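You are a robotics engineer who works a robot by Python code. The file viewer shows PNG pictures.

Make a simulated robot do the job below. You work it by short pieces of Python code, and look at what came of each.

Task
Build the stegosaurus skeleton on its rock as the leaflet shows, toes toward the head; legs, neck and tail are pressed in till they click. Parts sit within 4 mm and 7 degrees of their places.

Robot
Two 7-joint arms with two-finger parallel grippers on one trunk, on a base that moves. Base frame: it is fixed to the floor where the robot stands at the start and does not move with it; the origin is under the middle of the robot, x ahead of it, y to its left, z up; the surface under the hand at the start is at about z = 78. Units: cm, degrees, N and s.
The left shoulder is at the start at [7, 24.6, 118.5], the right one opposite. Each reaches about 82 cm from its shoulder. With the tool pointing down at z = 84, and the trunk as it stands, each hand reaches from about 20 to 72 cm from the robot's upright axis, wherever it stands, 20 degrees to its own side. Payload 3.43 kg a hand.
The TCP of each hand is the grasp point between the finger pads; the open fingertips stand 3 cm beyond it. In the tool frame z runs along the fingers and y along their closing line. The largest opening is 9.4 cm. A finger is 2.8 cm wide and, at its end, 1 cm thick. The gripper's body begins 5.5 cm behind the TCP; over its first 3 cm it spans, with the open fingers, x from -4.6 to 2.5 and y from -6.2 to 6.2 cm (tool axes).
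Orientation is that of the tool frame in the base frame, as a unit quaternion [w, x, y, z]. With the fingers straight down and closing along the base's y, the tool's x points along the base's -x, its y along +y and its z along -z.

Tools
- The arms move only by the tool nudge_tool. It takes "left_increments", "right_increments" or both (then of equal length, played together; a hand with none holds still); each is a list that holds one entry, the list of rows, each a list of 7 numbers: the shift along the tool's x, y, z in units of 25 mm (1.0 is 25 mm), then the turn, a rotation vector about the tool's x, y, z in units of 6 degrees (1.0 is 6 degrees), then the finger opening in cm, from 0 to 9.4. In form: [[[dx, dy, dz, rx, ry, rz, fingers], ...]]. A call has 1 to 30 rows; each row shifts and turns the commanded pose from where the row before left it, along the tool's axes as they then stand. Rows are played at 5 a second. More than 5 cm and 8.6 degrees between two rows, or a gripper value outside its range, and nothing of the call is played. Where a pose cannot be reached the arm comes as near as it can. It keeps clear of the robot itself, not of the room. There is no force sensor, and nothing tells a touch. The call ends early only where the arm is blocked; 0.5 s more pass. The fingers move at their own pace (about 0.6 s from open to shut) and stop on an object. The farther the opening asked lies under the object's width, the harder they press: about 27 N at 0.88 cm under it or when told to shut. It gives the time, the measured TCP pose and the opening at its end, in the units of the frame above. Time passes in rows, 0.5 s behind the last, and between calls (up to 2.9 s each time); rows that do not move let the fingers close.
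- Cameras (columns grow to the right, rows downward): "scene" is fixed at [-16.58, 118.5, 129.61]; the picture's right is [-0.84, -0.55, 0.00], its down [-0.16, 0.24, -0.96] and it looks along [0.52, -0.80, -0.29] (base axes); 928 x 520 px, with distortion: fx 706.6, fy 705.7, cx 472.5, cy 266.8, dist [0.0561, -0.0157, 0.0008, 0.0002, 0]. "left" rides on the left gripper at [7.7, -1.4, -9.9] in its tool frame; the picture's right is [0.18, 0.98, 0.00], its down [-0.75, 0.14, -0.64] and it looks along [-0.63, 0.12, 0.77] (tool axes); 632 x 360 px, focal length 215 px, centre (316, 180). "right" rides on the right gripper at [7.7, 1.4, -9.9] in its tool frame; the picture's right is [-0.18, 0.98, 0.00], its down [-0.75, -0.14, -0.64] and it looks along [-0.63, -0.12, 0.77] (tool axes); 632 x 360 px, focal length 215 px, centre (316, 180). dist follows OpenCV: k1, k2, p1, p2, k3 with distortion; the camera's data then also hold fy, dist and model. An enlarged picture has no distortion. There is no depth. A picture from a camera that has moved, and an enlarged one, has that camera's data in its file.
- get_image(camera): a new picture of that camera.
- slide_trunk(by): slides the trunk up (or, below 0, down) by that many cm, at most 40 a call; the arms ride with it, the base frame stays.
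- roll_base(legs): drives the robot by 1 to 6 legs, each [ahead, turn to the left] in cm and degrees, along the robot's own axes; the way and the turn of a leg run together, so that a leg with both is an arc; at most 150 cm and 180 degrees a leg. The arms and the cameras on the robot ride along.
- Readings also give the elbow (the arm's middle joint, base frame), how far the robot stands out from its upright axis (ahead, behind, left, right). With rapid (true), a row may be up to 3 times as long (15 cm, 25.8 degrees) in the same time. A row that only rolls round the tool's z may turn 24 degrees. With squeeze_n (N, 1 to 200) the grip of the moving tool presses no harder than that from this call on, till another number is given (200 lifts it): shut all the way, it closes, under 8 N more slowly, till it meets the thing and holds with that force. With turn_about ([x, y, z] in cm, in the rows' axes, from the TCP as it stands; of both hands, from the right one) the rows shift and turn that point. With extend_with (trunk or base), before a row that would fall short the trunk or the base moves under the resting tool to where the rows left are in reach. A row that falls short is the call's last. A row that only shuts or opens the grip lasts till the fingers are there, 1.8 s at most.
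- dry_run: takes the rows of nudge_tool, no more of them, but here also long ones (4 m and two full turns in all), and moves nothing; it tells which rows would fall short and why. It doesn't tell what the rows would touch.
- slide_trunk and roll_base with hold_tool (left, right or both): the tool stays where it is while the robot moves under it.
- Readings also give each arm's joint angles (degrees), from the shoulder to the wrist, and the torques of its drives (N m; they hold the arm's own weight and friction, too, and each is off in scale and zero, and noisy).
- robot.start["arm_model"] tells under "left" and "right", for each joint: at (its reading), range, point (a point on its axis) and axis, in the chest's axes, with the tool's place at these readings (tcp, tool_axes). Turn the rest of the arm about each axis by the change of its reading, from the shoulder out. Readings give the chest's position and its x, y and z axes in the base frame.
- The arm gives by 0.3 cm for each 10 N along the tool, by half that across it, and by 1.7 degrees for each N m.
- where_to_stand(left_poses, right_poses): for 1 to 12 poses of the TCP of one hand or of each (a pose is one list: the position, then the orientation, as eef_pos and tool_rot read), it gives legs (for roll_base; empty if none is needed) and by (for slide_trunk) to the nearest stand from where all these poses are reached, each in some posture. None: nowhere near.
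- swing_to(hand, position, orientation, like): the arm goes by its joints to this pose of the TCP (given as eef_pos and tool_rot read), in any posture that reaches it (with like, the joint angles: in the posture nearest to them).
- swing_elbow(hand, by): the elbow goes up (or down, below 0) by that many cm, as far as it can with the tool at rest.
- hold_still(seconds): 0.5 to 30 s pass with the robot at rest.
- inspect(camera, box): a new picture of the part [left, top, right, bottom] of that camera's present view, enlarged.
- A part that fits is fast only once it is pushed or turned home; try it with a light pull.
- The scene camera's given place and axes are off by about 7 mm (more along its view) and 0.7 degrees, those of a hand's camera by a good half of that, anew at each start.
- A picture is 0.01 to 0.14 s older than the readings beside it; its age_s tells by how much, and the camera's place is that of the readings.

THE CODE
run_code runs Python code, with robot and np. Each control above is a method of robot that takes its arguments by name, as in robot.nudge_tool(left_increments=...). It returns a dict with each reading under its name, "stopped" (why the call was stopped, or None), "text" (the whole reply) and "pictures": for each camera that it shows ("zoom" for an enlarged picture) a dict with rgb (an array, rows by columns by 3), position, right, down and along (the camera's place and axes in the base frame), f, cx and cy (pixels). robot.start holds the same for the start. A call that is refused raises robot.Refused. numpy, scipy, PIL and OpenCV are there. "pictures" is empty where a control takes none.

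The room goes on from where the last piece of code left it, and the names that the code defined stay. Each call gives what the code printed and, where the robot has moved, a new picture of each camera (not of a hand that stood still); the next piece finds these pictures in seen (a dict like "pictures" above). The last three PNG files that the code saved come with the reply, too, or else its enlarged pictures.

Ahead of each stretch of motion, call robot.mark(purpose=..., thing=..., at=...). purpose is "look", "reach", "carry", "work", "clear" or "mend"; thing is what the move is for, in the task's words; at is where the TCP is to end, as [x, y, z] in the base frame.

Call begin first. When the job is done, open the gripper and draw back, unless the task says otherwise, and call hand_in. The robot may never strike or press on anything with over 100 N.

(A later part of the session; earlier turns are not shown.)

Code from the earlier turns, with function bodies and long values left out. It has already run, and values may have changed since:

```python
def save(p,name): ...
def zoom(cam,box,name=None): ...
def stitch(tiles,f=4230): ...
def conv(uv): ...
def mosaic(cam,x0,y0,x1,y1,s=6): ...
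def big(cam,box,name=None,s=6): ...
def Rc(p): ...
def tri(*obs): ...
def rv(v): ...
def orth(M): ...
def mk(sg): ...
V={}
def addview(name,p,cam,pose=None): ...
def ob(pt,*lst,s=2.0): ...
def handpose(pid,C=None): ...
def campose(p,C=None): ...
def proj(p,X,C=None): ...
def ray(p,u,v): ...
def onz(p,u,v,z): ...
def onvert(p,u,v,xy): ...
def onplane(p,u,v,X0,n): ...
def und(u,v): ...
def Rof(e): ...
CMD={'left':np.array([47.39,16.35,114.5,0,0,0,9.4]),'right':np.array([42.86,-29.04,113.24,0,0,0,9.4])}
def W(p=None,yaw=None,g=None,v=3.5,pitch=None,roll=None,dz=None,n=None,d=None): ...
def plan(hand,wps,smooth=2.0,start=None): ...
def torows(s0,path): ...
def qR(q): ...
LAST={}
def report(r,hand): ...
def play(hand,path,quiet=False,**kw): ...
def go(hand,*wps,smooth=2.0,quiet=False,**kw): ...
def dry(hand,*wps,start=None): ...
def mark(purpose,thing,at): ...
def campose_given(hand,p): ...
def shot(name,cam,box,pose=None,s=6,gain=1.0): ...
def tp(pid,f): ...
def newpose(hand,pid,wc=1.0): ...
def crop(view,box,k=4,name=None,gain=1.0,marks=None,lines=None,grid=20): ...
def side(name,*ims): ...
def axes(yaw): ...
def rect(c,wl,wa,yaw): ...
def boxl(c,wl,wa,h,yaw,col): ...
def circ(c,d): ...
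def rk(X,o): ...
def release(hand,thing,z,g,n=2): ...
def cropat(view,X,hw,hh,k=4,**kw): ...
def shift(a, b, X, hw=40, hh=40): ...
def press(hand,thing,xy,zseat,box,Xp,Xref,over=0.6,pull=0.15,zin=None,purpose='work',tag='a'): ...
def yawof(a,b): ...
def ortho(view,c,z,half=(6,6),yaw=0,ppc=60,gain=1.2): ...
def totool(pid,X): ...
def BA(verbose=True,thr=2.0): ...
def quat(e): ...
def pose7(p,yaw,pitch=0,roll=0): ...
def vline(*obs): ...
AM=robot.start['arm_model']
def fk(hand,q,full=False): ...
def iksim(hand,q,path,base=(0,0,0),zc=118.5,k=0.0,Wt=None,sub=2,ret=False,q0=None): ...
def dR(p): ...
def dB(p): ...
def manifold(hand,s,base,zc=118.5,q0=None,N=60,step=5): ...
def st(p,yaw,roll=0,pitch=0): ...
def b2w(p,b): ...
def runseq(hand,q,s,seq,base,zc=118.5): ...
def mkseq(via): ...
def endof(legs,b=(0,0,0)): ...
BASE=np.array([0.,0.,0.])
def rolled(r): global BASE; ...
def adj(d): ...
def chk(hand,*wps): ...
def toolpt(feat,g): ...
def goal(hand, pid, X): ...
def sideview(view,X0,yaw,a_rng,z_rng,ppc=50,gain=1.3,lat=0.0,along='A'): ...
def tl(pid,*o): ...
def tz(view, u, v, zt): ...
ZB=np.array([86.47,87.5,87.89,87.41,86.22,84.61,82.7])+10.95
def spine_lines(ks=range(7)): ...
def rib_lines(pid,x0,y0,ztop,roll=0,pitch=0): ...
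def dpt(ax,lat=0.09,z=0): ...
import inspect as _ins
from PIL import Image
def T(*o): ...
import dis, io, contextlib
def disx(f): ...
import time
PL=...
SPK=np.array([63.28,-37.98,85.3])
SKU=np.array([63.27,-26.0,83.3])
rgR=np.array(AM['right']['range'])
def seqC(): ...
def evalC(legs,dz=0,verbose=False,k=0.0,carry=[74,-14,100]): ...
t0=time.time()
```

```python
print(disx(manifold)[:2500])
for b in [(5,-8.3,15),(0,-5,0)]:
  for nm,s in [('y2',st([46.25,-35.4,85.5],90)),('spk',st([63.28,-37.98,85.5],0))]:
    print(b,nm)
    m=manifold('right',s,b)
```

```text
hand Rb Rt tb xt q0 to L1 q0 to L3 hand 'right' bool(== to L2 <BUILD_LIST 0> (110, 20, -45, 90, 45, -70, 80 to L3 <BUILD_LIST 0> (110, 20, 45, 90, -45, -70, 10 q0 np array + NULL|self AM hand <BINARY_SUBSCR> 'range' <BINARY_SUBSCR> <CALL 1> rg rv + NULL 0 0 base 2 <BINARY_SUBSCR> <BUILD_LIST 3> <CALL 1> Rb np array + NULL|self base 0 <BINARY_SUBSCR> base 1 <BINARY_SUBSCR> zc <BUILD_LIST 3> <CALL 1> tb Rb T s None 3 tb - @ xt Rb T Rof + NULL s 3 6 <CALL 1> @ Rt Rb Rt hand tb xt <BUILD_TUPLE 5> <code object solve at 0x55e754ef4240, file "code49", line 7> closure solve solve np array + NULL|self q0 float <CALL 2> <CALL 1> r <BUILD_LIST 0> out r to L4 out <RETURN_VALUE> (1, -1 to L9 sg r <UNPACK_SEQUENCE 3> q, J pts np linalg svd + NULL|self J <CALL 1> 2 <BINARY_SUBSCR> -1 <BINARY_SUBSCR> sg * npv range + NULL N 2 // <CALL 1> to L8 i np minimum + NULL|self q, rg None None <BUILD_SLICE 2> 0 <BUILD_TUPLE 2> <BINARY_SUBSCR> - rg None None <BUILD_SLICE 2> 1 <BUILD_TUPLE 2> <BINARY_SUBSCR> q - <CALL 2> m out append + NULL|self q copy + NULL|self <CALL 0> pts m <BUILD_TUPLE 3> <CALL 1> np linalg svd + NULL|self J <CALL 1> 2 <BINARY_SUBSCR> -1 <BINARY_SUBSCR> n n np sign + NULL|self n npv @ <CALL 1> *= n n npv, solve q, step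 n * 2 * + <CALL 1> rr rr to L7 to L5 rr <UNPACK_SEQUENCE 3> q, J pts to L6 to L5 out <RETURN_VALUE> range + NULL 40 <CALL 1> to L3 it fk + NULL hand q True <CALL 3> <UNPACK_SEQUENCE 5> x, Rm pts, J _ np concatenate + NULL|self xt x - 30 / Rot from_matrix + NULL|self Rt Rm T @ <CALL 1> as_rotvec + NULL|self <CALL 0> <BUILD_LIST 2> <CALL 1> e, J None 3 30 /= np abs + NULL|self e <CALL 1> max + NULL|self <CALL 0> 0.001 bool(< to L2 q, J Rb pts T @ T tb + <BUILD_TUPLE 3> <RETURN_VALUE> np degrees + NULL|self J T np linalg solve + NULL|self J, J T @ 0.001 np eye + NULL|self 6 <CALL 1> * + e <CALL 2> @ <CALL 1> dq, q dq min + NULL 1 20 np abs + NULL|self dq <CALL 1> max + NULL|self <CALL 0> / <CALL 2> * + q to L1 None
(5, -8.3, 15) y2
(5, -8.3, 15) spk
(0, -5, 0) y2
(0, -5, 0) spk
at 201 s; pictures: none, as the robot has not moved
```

```python
def showman(s,b,zc=118.5,every=3):
    m=manifold('right',s,b,zc=zc,N=70)
    m=sorted(m,key=lambda x:x[0][2])
    for q,pts,mg in m[::every]:
        if mg.min()>0: print('    ',q.round(0),'E',pts[3].round(0),'wall',dR(pts[3]).round(1),'mg',mg.min().round(0),'j',mg.argmin()+1)
for b in [(5,-8.3,15),(-3,-10.4,15)]:
  for nm,s in [('y2',st([46.25,-35.4,85.5],90)),('spk',st([63.28,-37.98,85.5],0))]:
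    print(b,nm); showman(s,b)
```

```text
(5, -8.3, 15) y2
(5, -8.3, 15) spk
     [ 93. -21. -64.  91. 109. -76. -32.] E [ 43. -15. 119.] wall 34.7 mg 2.0 j 2
     [104. -14. -49.  91.  91. -63. -35.] E [ 44. -18. 124.] wall 31.6 mg 9.0 j 2
     [113.  -5. -37.  91.  71. -51. -32.] E [ 45. -22. 128.] wall 27.3 mg 18.0 j 2
     [119.   5. -27.  91.  48. -42. -24.] E [ 45. -27. 130.] wall 22.6 mg 28.0 j 2
     [123.  14. -19.  91.  25. -37. -11.] E [ 44. -32. 131.] wall 18.3 mg 37.0 j 2
     [125.  20. -14.  91.  10. -36.  -1.] E [ 44. -35. 132.] wall 15.6 mg 43.0 j 2
     [127.  30.  -7.  91. -12. -38.  15.] E [ 43. -39. 131.] wall 11.5 mg 43.0 j 1
     [127.  41.   2.  91. -33. -44.  31.] E [ 42. -43. 130.] wall 7.2 mg 43.0 j 1
     [125.  53.  15.  92. -49. -55.  44.] E [ 40. -48. 126.] wall 3.0 mg 45.0 j 1
     [115.  64.  34.  92. -60. -67.  52.] E [ 38. -51. 122.] wall 0.2 mg 52.0 j 4
     [100.  70.  55.  92. -66. -76.  56.] E [ 37. -53. 119.] wall -1.0 mg 52.0 j 4
     [ 82.  73.  78.  92. -69. -83.  58.] E [ 36. -53. 116.] wall -1.5 mg 52.0 j 4
     [ 63.  73. 100.  92. -72. -89.  60.] E [ 35. -54. 114.] wall -1.6 mg 47.0 j 3
     [ 45.  71. 123.  92. -75. -95.  62.] E [ 34. -53. 111.] wall -1.3 mg 24.0 j 3
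     [  29.   65.  145.   92.  -79. -105.   64.] E [ 33. -53. 108.] wall -0.4 mg 2.0 j 3
(-3, -10.4, 15) y2
(-3, -10.4, 15) spk
     [  63.  -14. -109.   67.  154. -109.    1.] E [ 34. -21. 106.] wall 30.1 mg 9.0 j 2
     [ 72. -16. -93.  67. 135. -98.  -7.] E [ 35. -20. 110.] wall 31.0 mg 7.0 j 2
     [ 83. -15. -77.  67. 116. -87. -13.] E [ 36. -20. 114.] wall 30.7 mg 8.0 j 2
     [ 93. -11. -60.  67.  97. -76. -16.] E [ 37. -22. 118.] wall 29.2 mg 12.0 j 2
     [101.  -5. -45.  67.  76. -65. -15.] E [ 38. -25. 122.] wall 26.4 mg 18.0 j 2
     [107.   3. -30.  67.  54. -57. -10.] E [ 38. -28. 125.] wall 22.8 mg 26.0 j 2
     [111.  12. -17.  67.  31. -53.  -1.] E [ 38. -32. 126.] wall 18.8 mg 35.0 j 2
     [113.  19.  -9.  67.  15. -51.   7.] E [ 38. -35. 126.] wall 16.2 mg 42.0 j 2
     [113.  28.   4.  67.  -6. -53.  19.] E [ 37. -39. 126.] wall 12.2 mg 51.0 j 2
     [111.  38.  19.  67. -26. -59.  31.] E [ 37. -43. 124.] wall 8.5 mg 59.0 j 1
     [104.  47.  37.  67. -43. -67.  40.] E [ 36. -46. 121.] wall 5.4 mg 65.0 j 4
     [ 93.  54.  59.  67. -55. -76.  47.] E [ 34. -48. 118.] wall 3.6 mg 65.0 j 4
     [ 80.  56.  81.  67. -64. -85.  51.] E [ 33. -49. 115.] wall 2.7 mg 65.0 j 4
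     [ 65.  56. 104.  67. -72. -95.  54.] E [ 33. -50. 111.] wall 2.8 mg 43.0 j 3
     [  52.   52.  127.   67.  -80. -104.   56.] E [ 32. -49. 108.] wall 3.7 mg 20.0 j 3
at 201 s; pictures: none, as the robot has not moved
```

```python
print(LAST['any']['text'][-1500:])
def evalD(b,q,s,dz=0,verbose=False,seq=None):
    mm=np.full(7,999.); wl=999; er=0; j2=999
    for nm,w in (seq or seqC()):
        pa=plan('right',w,start=s); o=iksim('right',q,pa,base=tuple(b),zc=118.5+dz,ret=True,sub=1)
        q=o[-1][0]; s=pa[-1]
        Q=np.array([x[0] for x in o]); E=np.array([x[1][3] for x in o]); e=max(x[2] for x in o)
        mg=np.minimum(Q-rgR[:,0],rgR[:,1]-Q).min(0); w_=dR(E).min()
        mm=np.minimum(mm,mg); wl=min(wl,w_); er=max(er,e)
        if verbose: print('  ',nm,q.round(0),mg.round(0),'wall',round(w_,1),'E',E[-1].round(0),'err',round(e,2))
    return mm.round(0),round(wl,1),round(er,2)
for legs in ([[-20,0],[0,20]],[[-22,0],[0,35]],[[-18,0],[0,10]]):
    b=np.array(endof(legs,tuple(BASE))); s=st([50,-8,104],106)
    m=sorted(manifold('right',s,tuple(b),N=70),key=lambda x:x[0][2])
    print(b.round(1))
    for tgt in (-30,-15,0,15,30):
        q=min(m,key=lambda x:abs(x[0][2]-tgt))[0]
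        print('  ',q.round(0),evalD(b,q,s))
```

```text
time_s: 201.4
left_eef_pos: [52.5, 37.73, 116.93]
left_tool_rot: [-0.001, -0.132, 0.991, 0.0]
left_grip_width: 4.04
left_joint angles: [147.3, 60.9, 49.5, 104.2, -23.6, -118.0, 75.0]
left_joint torques: [11.87, -4.73, 4.01, -4.39, -0.22, 0.22, -0.15]
left_elbow: [20.61, 46.89, 131.17]
right_eef_pos: [76.21, -16.05, 85.32]
right_tool_rot: [0.001, 0.756, -0.655, -0.002]
right_grip_width: 1.72
right_joint angles: [100.7, 40.8, 50.5, 85.5, -58.4, -69.1, -26.0]
right_joint torques: [15.36, 0.0, 7.55, -2.04, 0.05, -0.05, -0.08]
right_elbow: [56.75, -37.7, 121.23]
right joints allow a turn about the tool's z of: [270.0, -150.0]
trunk travel left (down, up): [-76.6, 7.4]
robot x, y, heading: [16.61, -5.29, 15.2]
stands out: [60.8, 27.2, 56.6, 49.8]
chest position: [16.41, -5.03, 118.76]
chest axes: [[0.9659, 0.2591, -0.0001], [-0.2591, 0.9659, -0.0001], [0.0001, 0.0001, 1.0]]
[ -2.9 -10.4  35. ]
   [148. -38. -31. 116.  75. -73. 263.] (array([0., 0., 0., 0., 0., 0., 0.]), np.float64(30.2), np.float64(71.87))
   [158. -15. -14. 116.  41. -56. 277.] (array([0., 0., 0., 0., 0., 0., 0.]), np.float64(30.2), np.float64(71.87))
   [161.  15.   1. 116.  -6. -54. 314.] (array([0., 0., 0., 0., 0., 0., 0.]), np.float64(30.2), np.float64(71.87))
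   [157.  40.  15. 116. -32. -70. 341.] (array([0., 0., 0., 0., 0., 0., 0.]), np.float64(30.2), np.float64(71.87))
   [149.  54.  29. 116. -41. -84. 354.] (array([49., 23., 25., 11., 84., 20., 54.]), np.float64(-0.8), np.float64(0.03))
[ -4.8 -10.9  50. ]
   [163.  -2. -30. 125.  28. -50. 278.] (array([0., 0., 0., 0., 0., 0., 0.]), np.float64(8.4), np.float64(113.03))
   [188.  52. -17. 125. -39. -76. 345.] (array([0., 0., 0., 0., 0., 0., 0.]), np.float64(8.4), np.float64(113.03))
   [188.  52. -17. 125. -39. -76. 345.] (array([0., 0., 0., 0., 0., 0., 0.]), np.float64(8.4), np.float64(113.03))
   [188.  52. -17. 125. -39. -76. 345.] (array([0., 0., 0., 0., 0., 0., 0.]), np.float64(8.4), np.float64(113.03))
   [188.  52. -17. 125. -39. -76. 345.] (array([0., 0., 0., 0., 0., 0., 0.]), np.float64(8.4), np.float64(113.03))
[-0.9 -9.9 25. ]
   [147. -51. -28. 111.  86. -82. 266.] (array([ 0.,  0., 87., 14., 70., 30.,  0.]), np.float64(-1.8), np.float64(7.69))
   [154. -38. -15. 111.  68. -70. 270.] (array([ 0.,  0., 87., 14., 70., 30.,  0.]), np.float64(-1.8), np.float64(7.69))
   [158. -15.  -0. 111.  33. -56. 287.] (array([ 0.,  0., 87., 14., 70., 30.,  0.]), np.float64(-1.8), np.float64(7.69))
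   [155.  12.  15. 111.  -7. -57. 318.] (array([ 0.,  0., 87., 14., 70., 30.,  0.]), np.float64(-1.8), np.float64(7.69))
   [147.  29.  28. 111. -28. -69. 339.] (array([ 0.,  0., 87., 14., 70., 30.,  0.]), np.float64(-1.8), np.float64(7.69))
at 201 s; pictures: none, as the robot has not moved
```

```python
def man(s,b,zc=118.5,q0=(120,20,20,100,-20,-70,0)):
    m=manifold('right',s,tuple(b),zc=zc,N=90,q0=q0,step=4)
    out=[]
    for q,pts,mg in m:
        q=q.copy(); q[6]=(q[6]+180)%360-180
        mg=np.minimum(q-rgR[:,0],rgR[:,1]-q)
        if mg.min()>0: out.append((q,pts,mg))
    return sorted(out,key=lambda x:x[0][1])
poses={'neck':st([44.42,-5.18,96.9],106),'spk':st([63.28,-37.98,85.5],0),'spkput':st([35.68,25.11,102],16),'sku':st([63.27,-26,84.3],90),'skuput':st([46.45,-12.3,96],106),
 'red':st([52.76,-38.5,88],90,pitch=20),'y2':st([46.25,-35.4,85.5],90),'y1':st([46.27,-24.9,85.5],90),'d1':st(dpt(3.2,z=105),106),'d3':st(dpt(9.6,z=107),106,pitch=20),'d5':st(dpt(16,z=102),106)}
def ranges(b,dz):
    print('base',np.round(b,1),'dz',dz)
    for k,s in poses.items():
        m=[x for x in man(s,b,118.5+dz) if dR(x[1][3])>11 and x[2].min()>10]
        if not m: print('   ',k,'NONE'); continue
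        a,c=m[0],m[-1]
        print('   ',k,a[0].round(0),'..',c[0].round(0))
for legs,dz in (([[-20,0]],6),([[-20,0],[0,15]],6),([[-24,0],[0,25]],6)):
    ranges(np.array(endof(legs,tuple(BASE))),dz)
```

```text
base [ -2.9 -10.4  15. ] dz 6
    neck [135. -12.  20. 101.  -0. -39. -50.] .. [  79.   32.   88.  101.  -69. -102.   10.]
    spk [ 69. -13. -89.  61. 132. -89.  -9.] .. [102.  31.  11.  61. -12. -51.  20.]
    spkput NONE
    sku [ 93. -12. -37.  58.  69. -58. -91.] .. [ 85.  35.  56.  58. -54. -67. -37.]
    skuput [136. -11.   9. 106.  11. -34. -70.] .. [110.  35.  51. 106. -61. -71.  -9.]
    red [111. -13. -29.  96.  35. -30. -93.] .. [119.  31.   7.  96. -58. -51. -23.]
    y2 [ 112.  -11.  -28.  109.   88.  -36. -144.] .. [124.  28.  -4. 109. -43. -18. -50.]
    y1 [ 119.  -12.  -11.  107.   59.  -22. -116.] .. [116.  31.  17. 107. -66. -34. -14.]
    d1 [125. -12.  48.  79. -19. -70. -10.] .. [  88.    3.   91.   79.  -56. -111.   21.]
    d3 [125. -11.  50.  79. -21. -94.   3.] .. [  89.    2.   91.   79.  -40. -143.   41.]
    d5 [140. -12.  25.  99.   1. -48. -43.] .. [  83.   27.   92.   99.  -61. -109.   17.]
base [ -2.9 -10.4  30. ] dz 6
    neck [142. -11.   4. 117.  22. -29. -72.] .. [  77.   56.   90.  117.  -71. -101.   17.]
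    spk [ 63.  -3. -88.  77. 146. -97. -16.] .. [118.  51.  -4.  77. -21. -41.  18.]
    spkput [  66.  -12.  119.   60.  -80. -131.  123.] .. [  85.   -7.   90.   60.  -60. -107.  115.]
    sku [  83.  -13.  -63.   78.  111.  -72. -107.] .. [104.  55.  29.  78. -52. -52. -38.]
    skuput [ 140.  -12.   -8.  121.   43.  -28. -101.] .. [128.  54.  30. 121. -67. -65.  -4.]
    red [ 100.  -11.  -48.  108.   84.  -38. -130.] .. [135.  48. -14. 108. -71. -46. -17.]
    y2 [  95.  -13.  -49.  118.  123.  -62. -152.] .. [139.  47. -26. 118. -69. -14. -35.]
    y1 [ 114.  -10.  -27.  119.  102.  -33. -149.] .. [130.  49.  -3. 119. -84. -31.  -2.]
    d1 [143. -11.  26.  98.   4. -53. -28.] .. [  89.   26.   90.   98.  -56. -109.   31.]
    d3 [145. -13.  25.  98.  -2. -73. -14.] .. [  91.   25.   90.   98.  -35. -142.   51.]
    d5 [150. -11.   9. 115.  18. -38. -60.] .. [  85.   50.   89.  116.  -61. -106.   23.]
base [ -6.7 -11.4  40. ] dz 6
    neck [140. -11. -11. 118.  43. -32. -91.] .. [ 79.  70.  87. 118. -70. -96.  12.]
    spk [  59.   10.  -87.   72.  151. -100.  -14.] .. [125.  66.  -9.  72. -27. -46.  20.]
    spkput [120. -11.  32.  67.  -7. -68.  83.] .. [  86.    9.   90.   67.  -60. -106.  116.]
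    sku [ 62.  -4. -88.  75. 145. -95. -95.] .. [ 93.  73.  48.  75. -60. -62. -37.]
    skuput [ 135.  -12.  -24.  121.   65.  -36. -118.] .. [144.  67.  12. 121. -68. -69.  -7.]
    red [  65.  -13.  -80.  105.  127.  -77. -120.] .. [148.  57. -30. 105. -70. -46. -22.]
    y2 [  70.  -12.  -69.  115.  147.  -92. -133.] .. [156.  57. -44. 115. -65. -19. -43.]
    y1 [ 102.  -11.  -44.  118.  115.  -53. -142.] .. [146.  61. -20. 118. -82. -34.  -9.]
    d1 [146. -11.  10. 102.  19. -50. -42.] .. [  89.   41.   90.  102.  -56. -109.   30.]
    d3 [147. -11.  10. 101.   4. -68. -24.] .. [  91.   40.   89.  101.  -36. -142.   50.]
    d5 [149. -11.  -6. 117.  32. -39. -74.] .. [  82.   65.   93.  117.  -61. -106.   20.]
at 201 s; pictures: none, as the robot has not moved
```

```python
def evalD(b,q,s,dz=0,verbose=False,seq=None):
    mm=np.full(7,999.); wl=999; er=0; j6=999; ms=0
    for nm,w in (seq or seqC()):
        pa=plan('right',w,start=s); o=iksim('right',q,pa,base=tuple(b),zc=118.5+dz,ret=True,sub=1)
        q=o[-1][0]; s=pa[-1]
        Q=np.array([x[0] for x in o]); E=np.array([x[1][3] for x in o]); e=max(x[2] for x in o)
        mg=np.minimum(Q-rgR[:,0],rgR[:,1]-Q).min(0); w_=dR(E).min()
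        mm=np.minimum(mm,mg); wl=min(wl,w_); er=max(er,e); j6=min(j6,np.abs(Q[:,5]).min()); ms=max(ms,np.abs(np.diff(Q,axis=0)).max())
        if verbose: print('  ',nm,q.round(0),mg.round(0),'wall',round(w_,1),'E',E[-1].round(0),'err',round(e,2))
    return mm.round(0),'wall',round(float(wl),1),'err',round(float(er),2),'j6',round(float(j6)),'step',round(float(ms))
for legs,dz in (([[-24,0],[0,25]],0),([[-24,0],[0,25]],6),([[-24,0],[0,35]],0),([[-30,0],[0,35]],0)):
    b=np.array(endof(legs,tuple(BASE))); s=st([50,-8,104],106)
    m=man(s,b,118.5+dz)
    print(b.round(1),dz)
    for tgt in (0,15,30,45):
        q=min(m,key=lambda x:abs(x[0][1]-tgt))[0]
        print('  ',q.round(0),*evalD(b,q,s,dz))
```

```text
[ -6.7 -11.4  40. ] 0
   [157.  -0. -15. 112.  22. -54. -72.] [  0.   0.  94.  16. 108.  78.  89.] wall 12.6 err 2.76 j6 18 step 9
   [160.  14.  -8. 112.   1. -54. -54.] [  0.   0.  94.  16. 118.  78. 102.] wall 12.5 err 2.77 j6 18 step 9
   [161.  29.  -0. 112. -18. -61. -37.] [  0.   0.  94.  16. 117.  78. 101.] wall 12.4 err 2.78 j6 18 step 9
   [159.  45.  10. 112. -33. -73. -20.] [  0.   9.  94.  16. 112.  77.  91.] wall 10.4 err 5.43 j6 18 step 9
[ -6.7 -11.4  40. ] 6
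   [149.   0. -15. 113.  24. -44. -78.] [ 1.  0. 95. 21. 96. 87. 83.] wall 10.9 err 2.38 j6 20 step 9
   [152.  15.  -7. 113.  -4. -44. -56.] [  0.   0.  95.  21.  95.  87. 103.] wall 10.8 err 2.07 j6 21 step 9
   [153.  29.  -0. 113. -25. -51. -37.] [  0.   0.  95.  21.  94.  86. 103.] wall 10.6 err 0.85 j6 22 step 9
   [151.  44.   9. 113. -41. -63. -21.] [ 0.  8. 95. 21. 93. 78. 91.] wall 7.7 err 2.98 j6 23 step 11
[ -6.7 -11.4  50. ] 0
   [161.  -1. -30. 120.  28. -51. -82.] [  0.   0.  75.  12. 103.  86.  69.] wall 19.7 err 2.13 j6 12 step 9
   [169.  15. -24. 120.   1. -51. -60.] [  0.   0.  75.  12. 115.  86.  69.] wall 19.7 err 2.14 j6 12 step 9
   [169.  15. -24. 120.   1. -51. -60.] [  0.   0.  75.  12. 115.  86.  69.] wall 19.7 err 2.14 j6 12 step 9
   [169.  15. -24. 120.   1. -51. -60.] [  0.   0.  75.  12. 115.  86.  69.] wall 19.7 err 2.14 j6 12 step 9
[-12.5 -13.   50. ] 0
   [149.  -1. -35. 106.  38. -59. -85.] [ 1.  0. 83. 24. 99. 79. 76.] wall 19.3 err 2.29 j6 21 step 9
   [158.  15. -24. 106.  10. -56. -66.] [  0.   0.  83.  24. 113.  83.  83.] wall 19.1 err 0.78 j6 22 step 9
   [164.  28. -17. 106. -11. -60. -49.] [  0.   6.  82.  24. 128.  82.  86.] wall 17.6 err 1.25 j6 22 step 9
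   [169.  44. -10. 106. -28. -70. -32.] [  0.  10.  82.  24. 129.  82.  86.] wall 17.2 err 2.49 j6 22 step 9
at 201 s; pictures: none, as the robot has not moved
```

```python
S=seqC(); Sred=[x for x in S if x[0] in('neck','spk pick','spk put','sku pick','sku put','red pick','red put','y2 pick','y2 put')]
res=[]
t0=time.time()
for d in (20,26,32):
  for turn in (20,30,40):
    for dz in (6,):
        b=np.array(endof([[-d,0],[0,turn]],tuple(BASE))); s=st([50,-8,104],106)
        m=man(s,b,118.5+dz)
        print(d,turn,b.round(1),dz)
        for tgt in (30,45,60,75):
            q=min(m,key=lambda x:abs(x[0][1]-tgt))[0]
            print('  ',q.round(0),*evalD(b,q,s,dz,seq=Sred))
print(time.time()-t0)
```

```text
20 20 [ -2.9 -10.4  35. ] 6
   [151.  31.  10. 117. -34. -53. -26.] [ 0.  0. 98. 16. 85. 81. 94.] wall 6.8 err 1.41 j6 27 step 11
   [147.  43.  18. 117. -44. -64. -15.] [ 0.  5. 98. 16. 84. 75. 85.] wall 6.6 err 1.85 j6 27 step 16
   [133.  60.  38. 117. -53. -83.  -2.] [29. 16. 85. 16. 73. 45. 67.] wall 0.2 err 0.0 j6 63 step 12
   [  90.   70.   88.  117.  -57. -106.   10.] [76. 25. 25. 16. 77. 15. 47.] wall 0.3 err 0.0 j6 56 step 16
20 30 [ -2.9 -10.4  45. ] 6
   [164.  30. -11. 126. -31. -46. -34.] [  0.   0.  79.   8. 107.  94. 105.] wall 14.6 err 1.73 j6 7 step 9
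   [168.  47.  -7. 126. -46. -60. -17.] [  0.   0.  79.   8. 107.  94. 105.] wall 14.5 err 3.72 j6 7 step 11
   [170.  61.  -3. 126. -53. -74.  -7.] [  0.   0.  79.   8.  99.  91. 105.] wall 13.4 err 6.09 j6 7 step 15
   [170.  75.   2. 126. -57. -90.   2.] [  0.   0.  79.   8.  97.  76. 105.] wall 10.7 err 6.34 j6 7 step 25
20 40 [ -2.9 -10.4  55. ] 6
   [169.  17. -32. 133.  -8. -34. -63.] [  0.   0.  58.   2. 116. 101.  59.] wall 19.7 err 7.09 j6 6 step 11
   [169.  17. -32. 133.  -8. -34. -63.] [  0.   0.  58.   2. 116. 101.  59.] wall 19.7 err 7.09 j6 6 step 11
   [169.  17. -32. 133.  -8. -34. -63.] [  0.   0.  58.   2. 116. 101.  59.] wall 19.7 err 7.09 j6 6 step 11
   [169.  17. -32. 133.  -8. -34. -63.] [  0.   0.  58.   2. 116. 101.  59.] wall 19.7 err 7.09 j6 6 step 11
26 20 [ -8.6 -11.9  35. ] 6
   [143.  32.  13. 103. -29. -59. -32.] [  5.   0. 110.  28.  98.  78.  97.] wall 6.8 err 0.94 j6 35 step 9
   [136.  46.  28. 103. -43. -72. -18.] [ 0.  7. 80. 28. 74. 47. 86.] wall 1.9 err 14.73 j6 56 step 59
   [114.  60.  58. 103. -53. -92.  -5.] [54. 17. 71. 28. 81. 42. 70.] wall -0.7 err 0.0 j6 67 step 11
   [  87.   64.   92.  103.  -57. -108.    3.] [75. 21. 30. 28. 83. 18. 58.] wall 0.2 err 0.0 j6 63 step 14
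26 30 [ -8.6 -11.9  45. ] 6
   [156.  29.  -9. 112. -22. -49. -43.] [  1.   1.  89.  21. 118.  90. 108.] wall 13.9 err 0.0 j6 18 step 9
   [158.  45.  -1. 112. -39. -61. -26.] [  0.  12.  87.  21. 103.  84.  96.] wall 12.2 err 2.38 j6 22 step 10
   [157.  58.   6. 112. -48. -73. -15.] [  0.  15.  87.  21. 103.  84.  92.] wall 11.4 err 3.22 j6 22 step 11
   [143.  75.  28. 112. -55. -92.  -4.] [16.  4. 90. 21. 73. 37. 71.] wall 4.0 err 0.0 j6 63 step 11
26 40 [ -8.6 -11.9  55. ] 6
   [167.  30. -28. 120. -20. -44. -50.] [  0.   4.  68.  15. 128.  98.  70.] wall 18.9 err 3.89 j6 13 step 9
   [169.  33. -28. 120. -25. -46. -45.] [  0.   4.  68.  15. 128.  98.  70.] wall 18.9 err 3.91 j6 13 step 9
   [169.  33. -28. 120. -25. -46. -45.] [  0.   4.  68.  15. 128.  98.  70.] wall 18.9 err 3.91 j6 13 step 9
   [169.  33. -28. 120. -25. -46. -45.] [  0.   4.  68.  15. 128.  98.  70.] wall 18.9 err 3.91 j6 13 step 9
32 20 [-14.4 -13.5  35. ] 6
   [133.  30.  17.  87. -23. -66. -37.] [ 20.   0. 117.  15. 114.  65.  93.] wall 8.8 err 1.04 j6 38 step 11
   [123.  45.  39.  87. -41. -80. -22.] [ 26.   2. 100.  15.  83.  60.  88.] wall 0.6 err 0.0 j6 68 step 14
   [  89.   56.   90.   87.  -57. -107.   -6.] [72.  6. 45. 15. 86. 25. 74.] wall 0.8 err 0.0 j6 70 step 11
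   [  89.   56.   90.   87.  -57. -107.   -6.] [72.  6. 45. 15. 86. 25. 74.] wall 0.8 err 0.0 j6 70 step 11
32 30 [-14.4 -13.5  45. ] 6
   [147.  30.  -6.  97. -15. -56. -48.] [  8.   5.  99.  35. 128.  86. 106.] wall 13.9 err 0.0 j6 27 step 10
   [147.  45.   6.  97. -33. -66. -32.] [  0.  14.  96.  35. 102.  74.  97.] wall 10.5 err 1.25 j6 34 step 13
   [141.  60.  22.  97. -45. -80. -20.] [  0.   6. 102.  35.  73.  38.  87.] wall 5.5 err 1.77 j6 63 step 36
   [  88.   75.   90.   97.  -57. -107.   -4.] [77. 36. 32. 35. 86. 15. 64.] wall 3.6 err 0.0 j6 60 step 13
32 40 [-14.4 -13.5  55. ] 6
   [158.  31. -25. 106. -11. -49. -56.] [  0.  10.  77.  28. 131.  93.  84.] wall 18.0 err 1.45 j6 22 step 10
   [165.  45. -21. 106. -30. -58. -39.] [  0.  18.  76.  28. 125.  91.  84.] wall 17.9 err 2.5 j6 22 step 11
   [169.  53. -18. 106. -38. -65. -31.] [  0.  18.  76.  28. 116.  91.  84.] wall 17.9 err 2.5 j6 22 step 11
   [169.  53. -18. 106. -38. -65. -31.] [  0.  18.  76.  28. 116.  91.  84.] wall 17.9 err 2.5 j6 22 step 11
20.209336757659912
at 201 s; pictures: none, as the robot has not moved
```

```python
for d in (32,36,40):
  for turn in (28,34):
    for dz in (7,):
        b=np.array(endof([[-d,0],[0,turn]],tuple(BASE))); s=st([50,-8,104],106)
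        m=man(s,b,118.5+dz)
        print(d,turn,b.round(1),dz)
        for tgt in (30,38,46):
            q=min(m,key=lambda x:abs(x[0][1]-tgt))[0]
            print('  ',q.round(0),*evalD(b,q,s,dz,seq=Sred))
for cam in ('left','right'):
    p=robot.get_image(camera=cam)['pictures'][cam]
    Image.fromarray(p['rgb']).resize((1264,720)).save(cam+'.png')
```

```text
32 28 [-14.4 -13.5  43. ] 7
   [143.  29.  -3.  95. -14. -55. -48.] [ 15.   3. 106.  37. 130.  85. 105.] wall 13.9 err 0.0 j6 26 step 11
   [143.  39.   6.  95. -29. -62. -36.] [  0.   9. 101.  37. 108.  79.  99.] wall 9.3 err 0.0 j6 36 step 11
   [141.  47.  13.  95. -36. -68. -29.] [  0.  13. 100.  37.  97.  71.  95.] wall 8.5 err 0.99 j6 38 step 16
32 34 [-14.4 -13.5  49. ] 7
   [150.  31. -13. 101. -14. -51. -51.] [  4.   7.  90.  32. 131.  90. 102.] wall 15.0 err 0.0 j6 24 step 10
   [152.  38.  -9. 101. -24. -55. -43.] [  0.  12.  88.  32. 117.  85. 106.] wall 13.1 err 0.69 j6 28 step 10
   [153.  46.  -5. 101. -33. -61. -35.] [  0.  17.  88.  32. 106.  80. 100.] wall 13.1 err 1.35 j6 28 step 13
36 28 [-18.3 -14.5  43. ] 7
   [136.  28.  -1.  84.  -9. -60. -51.] [0. 0. 0. 0. 0. 0. 0.] wall 19.2 err 115.14 j6 47 step 236
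   [135.  38.  10.  84. -24. -66. -40.] [0. 0. 3. 0. 0. 0. 0.] wall 5.1 err 103.73 j6 53 step 344
   [133.  45.  18.  84. -32. -71. -34.] [0. 0. 3. 0. 0. 0. 0.] wall 5.1 err 103.73 j6 58 step 344
36 34 [-18.3 -14.5  49. ] 7
   [142.  28. -13.  90.  -3. -55. -59.] [ 12.  10.  98.  14. 126.  84.  99.] wall 15.9 err 0.0 j6 29 step 16
   [144.  38.  -6.  90. -19. -60. -47.] [  0.  15.  94.  14. 121.  81. 103.] wall 12.4 err 0.29 j6 36 step 17
   [145.  46.   0.  90. -28. -65. -39.] [  0.  19.  94.  14. 108.  75. 100.] wall 12.1 err 0.91 j6 37 step 17
40 28 [-22.2 -15.6  43. ] 7
   [128.  31.   5.  71.  -9. -68. -51.] [0. 0. 0. 0. 0. 0. 0.] wall 11.1 err 137.16 j6 5 step 344
   [126.  39.  18.  71. -23. -73. -41.] [0. 0. 0. 0. 0. 0. 0.] wall 3.7 err 120.06 j6 35 step 344
   [123.  45.  28.  71. -31. -78. -36.] [0. 0. 0. 0. 0. 0. 0.] wall 11.1 err 137.16 j6 5 step 344
40 34 [-22.2 -15.6  49. ] 7
   [135.  31.  -9.  78.  -2. -62. -58.] [0. 0. 0. 0. 0. 0. 0.] wall 9.0 err 116.4 j6 25 step 344
   [136.  38.  -2.  78. -13. -65. -50.] [0. 0. 0. 0. 0. 0. 0.] wall 9.0 err 116.4 j6 25 step 344
   [135.  48.  10.  78. -27. -71. -40.] [0. 0. 0. 0. 0. 0. 0.] wall 9.0 err 116.4 j6 25 step 344
at 201 s; pictures: left.png, right.png
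```

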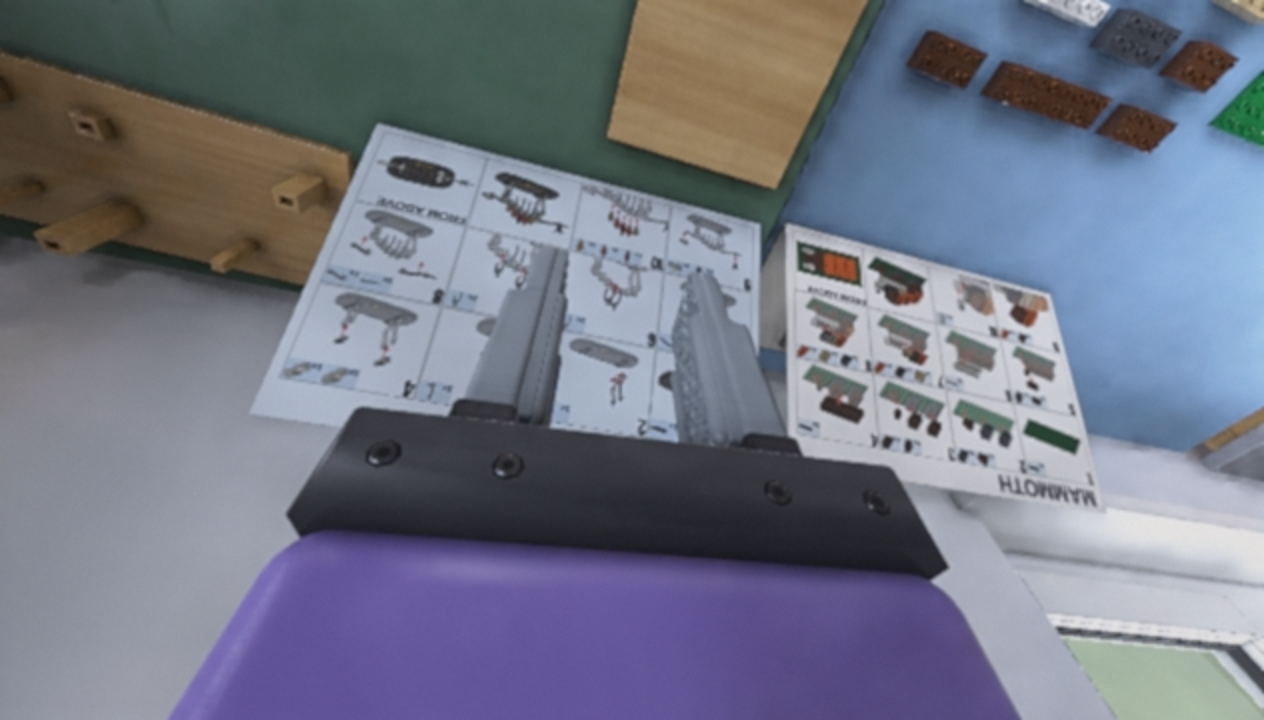

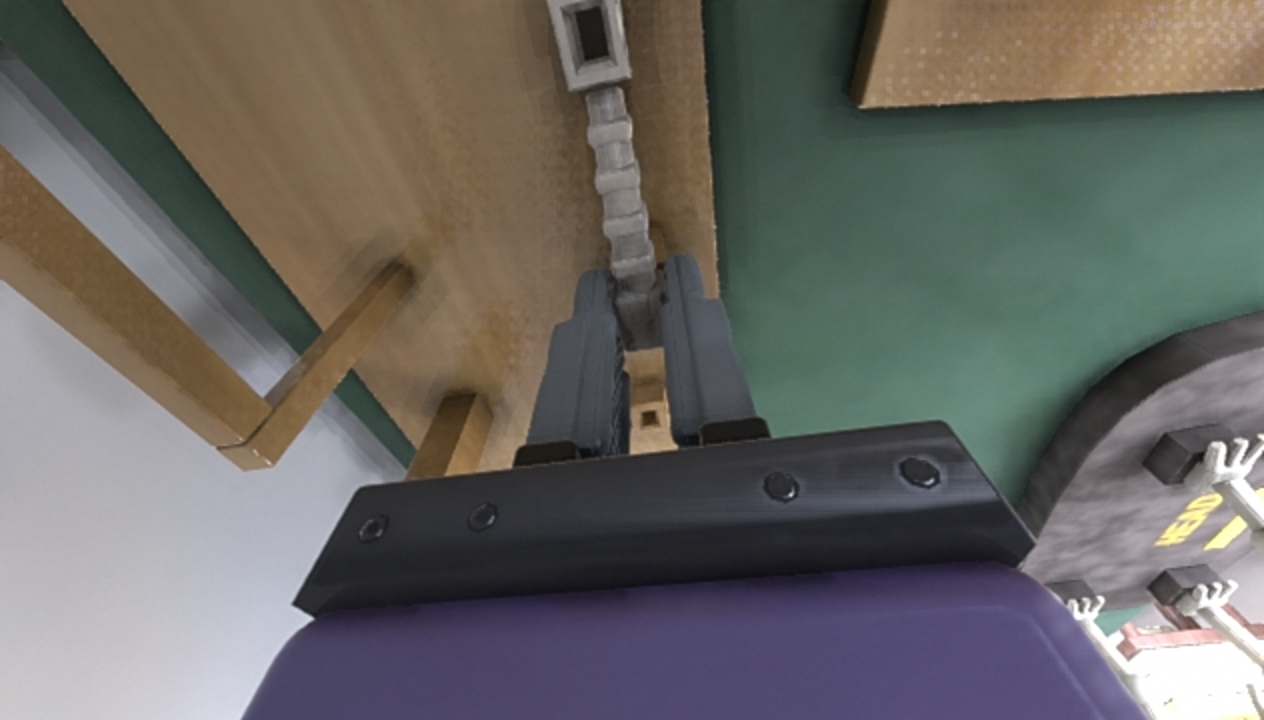

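```python
def basefor(sx,sy,th):
    c,s_=np.cos(np.radians(th)),np.sin(np.radians(th))
    return np.array([sx-(7*c+24.6*s_), sy-(7*s_-24.6*c), th])
for sx,sy,th in [(10,-20,30),(10,-20,40),(9,-16,25),(9,-16,35),(8,-12,20),(8,-12,30)]:
    b=basefor(sx,sy,th); s=st([50,-8,104],106)
    m=man(s,b,118.5+5)
    print((sx,sy,th),b.round(1))
    for tgt in (20,30,50,65):
        q=min(m,key=lambda x:abs(x[0][2]-tgt))[0]
        print('  ',q.round(0),*evalD(b,q,s,5,seq=Sred))
```

```text
(10, -20, 30) [-8.4 -2.2 30. ]
   [144.  54.  22. 108. -45. -76. -25.] [ 0. 15. 44.  0. 71.  2. 92.] wall 7.1 err 33.04 j6 61 step 117
   [138.  60.  31. 108. -49. -83. -19.] [20. 18. 99. 26. 77. 49. 84.] wall 8.4 err 0.0 j6 64 step 14
   [122.  68.  52. 108. -53. -95. -13.] [47. 28. 76. 26. 80. 43. 72.] wall 7.1 err 0.0 j6 69 step 11
   [ 112.   70.   64.  108.  -54. -100.  -10.] [55. 31. 66. 26. 81. 35. 67.] wall 6.9 err 0.0 j6 72 step 12
(10, -20, 40) [-11.2  -5.7  40. ]
   [149.  72.  21. 108. -51. -90. -15.] [0. 0. 0. 0. 0. 0. 0.] wall 7.3 err 122.86 j6 43 step 344
   [141.  76.  32. 108. -53. -96. -12.] [18. 10. 94. 26. 73. 39. 79.] wall 9.0 err 0.0 j6 65 step 12
   [ 126.   80.   50.  108.  -54. -101.   -9.] [42. 21. 77. 26. 78. 35. 70.] wall 7.5 err 0.0 j6 68 step 12
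   [ 111.   81.   67.  108.  -55. -105.   -7.] [59. 27. 59. 26. 81. 26. 63.] wall 6.9 err 0.0 j6 72 step 12
(9, -16, 25) [-7.7  3.3 25. ]
   [146.  52.  18. 108. -43. -73. -32.] [  0.  13. 106.  25.  81.  73.  99.] wall 12.6 err 1.24 j6 46 step 21
   [138.  61.  32. 108. -49. -84. -24.] [ 19.  20. 101.  25.  79.  52.  89.] wall 12.1 err 0.0 j6 65 step 13
   [126.  68.  48. 108. -52. -93. -19.] [41. 28. 83. 25. 81. 48. 78.] wall 11.3 err 0.0 j6 70 step 12
   [ 111.   71.   65.  108.  -54. -100.  -15.] [54. 34. 68. 25. 81. 37. 69.] wall 11.0 err 0.0 j6 74 step 12
(9, -16, 35) [-10.8   0.1  35. ]
   [150.  73.  22. 108. -52. -91. -20.] [12.  9. 98. 25. 70. 39. 87.] wall 13.3 err 0.0 j6 65 step 12
   [141.  77.  33. 108. -53. -97. -17.] [25. 15. 96. 25. 73. 42. 82.] wall 12.7 err 0.0 j6 66 step 12
   [ 126.   81.   50.  108.  -54. -102.  -15.] [40. 24. 81. 25. 78. 37. 74.] wall 11.7 err 0.0 j6 69 step 12
   [ 110.   82.   68.  108.  -55. -105.  -13.] [56. 31. 63. 25. 81. 28. 66.] wall 11.0 err 0.0 j6 73 step 12
(8, -12, 20) [-7.   8.7 20. ]
   [145.  53.  19. 107. -44. -75. -37.] [0. 0. 0. 0. 0. 0. 0.] wall 21.8 err 113.54 j6 63 step 187
   [140.  60.  28. 107. -48. -82. -32.] [0. 0. 0. 0. 0. 0. 0.] wall 20.3 err 113.54 j6 72 step 181
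   [124.  68.  50. 107. -53. -94. -25.] [0. 0. 0. 0. 0. 0. 0.] wall 18.9 err 113.54 j6 78 step 161
   [ 109.   71.   67.  107.  -54. -101.  -21.] [0. 0. 0. 0. 0. 0. 0.] wall 15.2 err 111.57 j6 3 step 344
(8, -12, 30) [-10.4   5.8  30. ]
   [152.  72.  18. 107. -51. -89. -27.] [0. 0. 0. 0. 0. 0. 0.] wall 18.9 err 108.63 j6 73 step 344
   [144.  76.  29. 107. -53. -95. -24.] [0. 0. 0. 0. 0. 0. 0.] wall 18.5 err 108.63 j6 75 step 344
   [ 124.   81.   52.  107.  -54. -102.  -20.] [0. 0. 0. 0. 0. 0. 0.] wall 18.4 err 108.63 j6 79 step 344
   [ 114.   82.   64.  107.  -55. -104.  -19.] [0. 0. 0. 0. 0. 0. 0.] wall 18.4 err 113.12 j6 81 step 344
at 201 s; pictures: none, as the robot has not moved
```

```python
q=np.array(LAST['any']['right_joint angles']); s=CMD['right'].copy(); s[2]+=7
F=dpt(19.3)
seqN=[('carry',[W([68,-6,100],yaw=102,v=4),W([F[0]+3,F[1],101],yaw=106,v=4),W([F[0],F[1],99],v=2)]),('press',[W([F[0],F[1],96.3])]),('up',[W([F[0],F[1],104])])]
q,s=runseq('right',q,s,seqN,tuple(BASE),125.5)
def ride(s,b0,b):
    s=s.copy(); a=np.radians(b[2]-b0[2]); c,sn=np.cos(a),np.sin(a); d=s[:2]-b0[:2]
    s[:2]=b[:2]+np.array([c*d[0]-sn*d[1],sn*d[0]+c*d[1]]); s[3]+=b[2]-b0[2]; return s
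for legs in ([[-27,0],[0,58],[18,0],[0,-48]],[[-26,0],[0,58],[18,0],[0,-50]],[[-25,0],[0,58],[19,0],[0,-50]]):
    b=np.array(endof(legs,tuple(BASE))); s2=ride(s,BASE,b); print(b.round(1),s2.round(1))
    S=seqC()[1:]; S[0]=('spk pick',[W([42,-12,106],v=4.4)]+S[0][1])
    print(evalD(b,q,s2,7,verbose=(legs[0][0]==-26),seq=S))
```

```text
carry [120.  23.  52. 139. -72. -63.  32.] minmargin [ 48.  46.  94.   5.  92.  90. 140.] elbow [ 56. -30. 138.] wall 10.2 zmin 129.0 err 0.0
   press [116.  21.  49. 138. -78. -61.  34.] minmargin [ 51.  44.  96.   5.  86. 102. 138.] elbow [ 57. -29. 136.] wall 18.4 zmin 136.0 err 0.0
   up [127.  28.  57. 141. -59. -67.  28.] minmargin [ 43.  45.  90.   3.  87.  97. 138.] elbow [ 54. -32. 140.] wall 16.0 zmin 137.0 err 0.0
[-4.4  5.  25. ] [ 23.2   9.9 104.  116.    0.    0.    0. ]
(array([ 0., 19., 91.,  0., 67., 44., 88.]), 'wall', 13.3, 'err', 4.57, 'j6', 28, 'step', 59)
[-3.4  5.3 23. ] [ 24.3   9.2 104.  114.    0.    0.    0. ]
   spk pick [109.  65.  20.  56. -29. -64.  12.] [ 18.  51.  91.   0. 104.  50. 123.] wall 12.7 E [ 35. -33. 127.] err 1.36
   spk put [133.  -3.  46.  97. -22. -62.  87.] [ 30.  19. 101.  41. 120. 100.  85.] wall 18.0 E [ 32.  -3. 144.] err 0.0
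   sku pick [104.  64.  35.  70. -49. -64. -55.] [ 37.  22. 102.  43. 113.  99.  86.] wall 19.3 E [ 36. -32. 127.] err 0.0
   sku put [142.  85.  26. 125. -66. -93. -17.] [ 28.  62. 113.  19.  93.  71. 119.] wall 13.6 E [ 28. -39. 127.] err 0.0
   red pick [ 142.  108.   27.   96.  -91. -104.  -34.] [ 25.  39. 117.  21.  70.  54. 137.] wall 12.6 E [ 21. -41. 118.] err 0.0
   red put [135.  33.  47. 119. -37. -98.  13.] [ 27.  40. 100.  24.  74.  53. 140.] wall 12.6 E [ 36. -20. 142.] err 0.0
   o2 pick [143. 108.  25.  96. -77. -94. -40.] [ 23.  39. 101.  21.  84.  60. 130.] wall 12.6 E [ 21. -41. 118.] err 0.0
   o2 put [135.  42.  48. 122. -43. -80.   2.] [ 26.  40.  99.  21.  87.  64. 134.] wall 12.6 E [ 36. -24. 140.] err 0.0
   o1 pick [142.  92.  15. 102. -74. -80. -32.] [ 25.  54. 100.  20.  90.  65. 136.] wall 12.8 E [ 26. -40. 124.] err 0.0
   o1 put [140.  53.  39. 126. -48. -80.  -4.] [ 22.  55. 108.  18.  91.  71. 142.] wall 12.8 E [ 34. -29. 139.] err 0.0
   y2 pick [ 143.  133.   39.  106.  -86. -114.  -42.] [ 17.  12. 108.  18.  73.  47. 126.] wall 12.8 E [ 13. -39. 109.] err 0.0
   y2 put [136.  31.  44. 119. -41. -70.  -0.] [  9.  15. 103.  22.  79.  46. 132.] wall 12.9 E [ 36. -19. 143.] err 0.0
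   y1 pick [ 146.  126.   25.  115.  -87. -110.  -24.] [  4.  19. 104.  20.  72.  50. 144.] wall 13.1 E [ 16. -40. 111.] err 0.01
   y1 put [  34.   57.  147.  127.  -50. -145.   27.] [ 0.  0.  0.  0. 79.  0.  0.] wall 13.1 E [ 33. -32. 113.] err 61.78
(array([ 0.,  0.,  0.,  0., 70.,  0.,  0.]), 'wall', 12.6, 'err', 61.78, 'j6', 44, 'step', 261)
[-2.1  6.5 23. ] [ 25.6  10.4 104.  114.    0.    0.    0. ]
(array([ 0., 17., 91.,  0., 64., 39., 87.]), 'wall', 13.7, 'err', 2.52, 'j6', 27, 'step', 50)
at 201 s; pictures: none, as the robot has not moved
```

```python
def seqE():
    F=dpt(19.3); S=[]
    def pk(p,z,yaw,pitch=0,h=4): return [W([p[0],p[1],z+h],yaw=yaw,pitch=pitch,v=4.4),W([p[0],p[1],z],v=4),W(dz=h,v=4)]
    S.append(('neck',pk(F,96.9,106,h=5)))
    S.append(('spk pick',[W([56,-20,101],yaw=45,v=4.4)]+pk(SPK,85.5,0)))
    S.append(('spk put',[W([56,-12,102],yaw=8,v=4.4),W([46,16,105],yaw=14,v=4.4)]+pk([35.68,25.11],101.4,16,h=3)))
    S.append(('sku pick',[W([46,16,105],yaw=30,v=4.4),W([57,-10,99],yaw=70,v=4.4)]+pk(SKU,84.3,90)))
    S.append(('sku put',[W([56,-19,97],yaw=98,v=4.4)]+pk([46.45,-12.3],95.7,106)))
    for nm,i,pt in [('red',3,20),('o2',2,0),('o1',4,0),('y2',1,0),('y1',5,0)]:
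        p=PL[nm]; z=p[2]+0.5
        S.append((nm+' pick',[W([51,-16,104],yaw=98,pitch=pt,v=4.4)]+pk(p,z,90,pt,h=5)))
        d=dpt(3.2*i); zz=ZB[i]+z-80.78
        S.append((nm+' put',[W([51,-16,104],yaw=98,v=4.4)]+pk(d,zz,106,pt)))
    return S
q=np.array(LAST['any']['right_joint angles']); s=CMD['right'].copy()
q1,s1=runseq('right',q,s,[('lift',[W(dz=4,v=3),W([70,-8,107],yaw=98,v=4)])],tuple(BASE),118.5)
for legs in ([[-27,0],[0,58],[18,0],[0,-48]],[[-29,0],[0,58],[18,0],[0,-48]],[[-30,0],[0,58],[18,0],[0,-43]],[[-28,0],[0,58],[20,0],[0,-50]]):
    b=np.array(endof(legs,tuple(BASE))); s2=ride(s1,BASE,b); print(b.round(1),s2.round(1))
    print(evalD(b,q1,s2,0,verbose=(legs[0][0]==-29),seq=seqE()))
```

```text
lift [127.  37.  56.  99. -35. -92.  -6.] minmargin [ 43.  60.  91.  45. 106.  72. 147.] elbow [ 54. -37. 132.] wall 9.3 zmin 122.0 err 0.0
[-4.4  5.  25. ] [ 48.8  11.6 107.  108.    0.    0.    0. ]
(array([25., 22., 79., 17., 79., 31., 75.]), 'wall', 12.4, 'err', 0.0, 'j6', 75, 'step', 12)
[-6.3  4.5 25. ] [ 46.9  11.  107.  108.    0.    0.    0. ]
   neck [137.  71.  43. 123. -49. -98.  -6.] [ 33.  62.  92.  21. 109.  66. 164.] wall 17.3 E [ 30. -35. 125.] err 0.0
   spk pick [112.  70.  32.  53. -37. -78.  20.] [ 28.  65. 104.  22. 110.  59. 145.] wall 14.7 E [ 32. -34. 121.] err 0.0
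   spk put [129.   7.  54.  93. -26. -77.  94.] [ 29.  30.  93.  42. 113.  73.  78.] wall 16.0 E [ 32.  -6. 135.] err 0.0
   sku pick [103.  69.  51.  68. -52. -79. -48.] [ 41.  32.  93.  44. 109.  71.  80.] wall 18.0 E [ 33. -33. 120.] err 0.0
   sku put [ 126.   87.   53.  121.  -54. -108.  -13.] [ 44.  60.  94.  23. 106.  56. 125.] wall 14.0 E [ 26. -39. 119.] err 0.0
   red pick [ 128.  103.   47.   96.  -80. -112.  -31.] [ 41.  44.  93.  24.  81.  36. 139.] wall 12.5 E [ 21. -42. 114.] err 0.0
   red put [ 130.   41.   60.  112.  -29. -121.   21.] [ 40.  45.  87.  28.  85.  35. 143.] wall 12.5 E [ 35. -22. 132.] err 0.0
   o2 pick [121. 101.  51.  96. -66. -99. -37.] [ 40.  46.  87.  27.  96.  43. 132.] wall 12.4 E [ 21. -42. 115.] err 0.0
   o2 put [ 125.   50.   67.  115.  -36. -103.   11.] [ 44.  46.  80.  26.  99.  48. 136.] wall 12.5 E [ 35. -26. 129.] err 0.0
   o1 pick [117.  94.  51. 101. -65. -95. -28.] [ 44.  53.  81.  26.  96.  49. 142.] wall 13.0 E [ 24. -41. 117.] err 0.0
   o1 put [ 125.   62.   64.  120.  -40. -106.    6.] [ 44.  53.  83.  24.  99.  48. 146.] wall 13.0 E [ 33. -31. 127.] err 0.0
   y2 pick [ 124.  119.   55.  106.  -71. -109.  -37.] [ 44.  28.  83.  24.  88.  47. 132.] wall 12.3 E [ 13. -43. 110.] err 0.0
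   y2 put [122.  44.  67. 113. -39. -98.  12.] [ 45.  29.  80.  26.  94.  47. 136.] wall 12.3 E [ 36. -23. 130.] err 0.0
   y1 pick [ 120.  108.   51.  116.  -71. -101.  -22.] [ 44.  39.  80.  26.  88.  49. 148.] wall 12.2 E [ 18. -43. 114.] err 0.0
   y1 put [ 124.   69.   61.  122.  -45. -105.    2.] [ 45.  40.  86.  22.  94.  49. 151.] wall 12.2 E [ 32. -34. 125.] err 0.0
(array([28., 28., 80., 21., 81., 35., 78.]), 'wall', 12.2, 'err', 0.0, 'j6', 75, 'step', 12)
[-7.3  4.2 30. ] [ 45.2  15.4 107.  113.    0.    0.    0. ]
(array([17., 15., 82., 19., 76., 27., 77.]), 'wall', 13.9, 'err', 0.0, 'j6', 75, 'step', 12)
[-4.7  6.7 23. ] [ 48.7  11.3 107.  106.    0.    0.    0. ]
(array([28., 27., 79., 18., 80., 34., 77.]), 'wall', 13.6, 'err', 0.0, 'j6', 74, 'step', 12)
at 201 s; pictures: none, as the robot has not moved
```

```python
v=V['R28a']; C0=np.array(v['position'])
for u,w in [(520,217),(548,236),(600,285)]:
    d=np.array(v['along'])+(u-316)/215*np.array(v['right'])+(w-180)/215*np.array(v['down'])
    print((C0+d*(-C0[2]/d[2])).round(0))
q=np.array(LAST['any']['right_joint angles']); s=CMD['right'].copy()
wpL=[W(dz=3.2,v=1.6),W([72,-9,98],yaw=98,v=4),W([63,0,107],yaw=97,v=4)]
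q1,s1=runseq('right',q,s,[('lift',wpL)],tuple(BASE),118.5)
legs=[[-28.5,0],[0,58],[19,0],[0,-49]]
b=np.array(endof(legs,tuple(BASE))); s2=ride(s1,BASE,b); print(b.round(1),s2.round(1))
print(evalD(b,q1,s2,0,seq=seqE()))
print(disx(rolled)[:900])
```

```text
[-142.  127.    0.]
[-187.  150.    0.]
[-329.  237.    0.]
   lift [128.  26.  60. 103. -33. -87.   7.] minmargin [ 42.  49.  87.  41. 106.  77. 147.] elbow [ 54. -31. 134.] wall 9.6 zmin 121.0 err 0.0
[-5.5  5.6 24. ] [ 39.6  18.  107.  106.    0.    0.    0. ]
(array([27., 27., 80., 20., 80., 35., 78.]), 'wall', 12.9, 'err', 0.0, 'j6', 75, 'step', 12)
np array + NULL|self r 'chest axes' <BINARY_SUBSCR> <CALL 1> 0 <BINARY_SUBSCR> cx np degrees + NULL|self np arctan2 + NULL|self cx 1 <BINARY_SUBSCR> cx 0 <BINARY_SUBSCR> <CALL 2> <CALL 1> h np array + NULL|self r 'robot x, y, heading' <BINARY_SUBSCR> <CALL 1> b, r 'chest position' <BINARY_SUBSCR> cp print + NULL 'base' b 'chest' cp, h r 'stopped' <BINARY_SUBSCR> <CALL 6> np array + NULL|self b 0 <BINARY_SUBSCR> cp 0 <BINARY_SUBSCR> + 2 / b 1 <BINARY_SUBSCR> cp 1 <BINARY_SUBSCR> + 2 / h <BUILD_LIST 3> <CALL 1> nb CMD to L2 hand rv + NULL 0 0 BASE 2 <BINARY_SUBSCR> <BUILD_LIST 3> <CALL 1> CMD hand <BINARY_SUBSCR> None 3 BASE 0 <BINARY_SUBSCR> BASE 1 <BINARY_SUBSCR> 0 <BUILD_LIST 3> - @ loc b2w + NULL loc, nb <CALL 2> CMD hand <BINARY_SUBSCR> None 3 CMD hand <BINARY_SUBSCR> 3 <BINARY_SUBSCR> nb 2 <BINARY_SUBSCR> BASE 2 <BINARY_SUBSCR> - += r LAST hand report + NULL r, hand <CALL 2> to L1 nb
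at 201 s; pictures: none, as the robot has not moved
```

```python
mark('carry','neck',[F[0],F[1],99.5])
r=go('right',*wpL)
print(r['right_grip_width'], dR(np.array(r['right_elbow'])))
if r['stopped'] is None and r['right_grip_width']>1.4:
    r=robot.roll_base(legs=legs)
    BASE=rolled(r); print(BASE, r['stands out'])
```

```text
right t=204.4 cmd [ 63.   0. 107.  97.   0.   0.   0.] read-cmd [0.1  0.05 0.09] rot [-0.096  0.238  0.057] grip 1.72
   q [129.0, 25.2, 58.6, 102.5, -31.7, -86.7, 5.6] tq [13.79, 0.64, 7.63, -4.3, 0.0, -0.04, -0.11] elbow [53.77, -31.14, 134.36] chest [16.58, -4.98, 118.51] stopped None
1.72 17.130449999999996
base [-5.54  5.9  23.9 ] chest [-5.69, 5.73, 118.61] 23.74781624565133 None
left t=212.5 cmd [ 23.603  53.63  117.     23.748   0.      0.      4.   ] read-cmd [-0.003 -0.13  -0.19 ] rot [0.    0.    0.018] grip 4.04
   q [147.5, 60.8, 49.3, 104.2, -23.5, -117.9, 74.9] tq [12.44, -4.5, 4.08, -4.14, -0.21, 0.23, -0.18] elbow [-9.64, 57.44, 131.29] chest [-5.69, 5.73, 118.61] stopped None
right t=212.5 cmd [ 39.602  18.    107.    105.707   0.      0.      0.   ] read-cmd [ 0.358 -0.24   0.09 ] rot [-0.183  0.138  0.072] grip 1.72
   q [128.0, 25.8, 59.4, 102.6, -32.5, -87.3, 6.2] tq [13.07, 0.84, 7.49, -3.96, -0.11, 0.07, -0.08] elbow [35.21, -14.75, 134.17] chest [-5.69, 5.73, 118.61] stopped None
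None [52.0, 27.2, 56.6, 42.1]
at 212 s; pictures: scene, right, left
```

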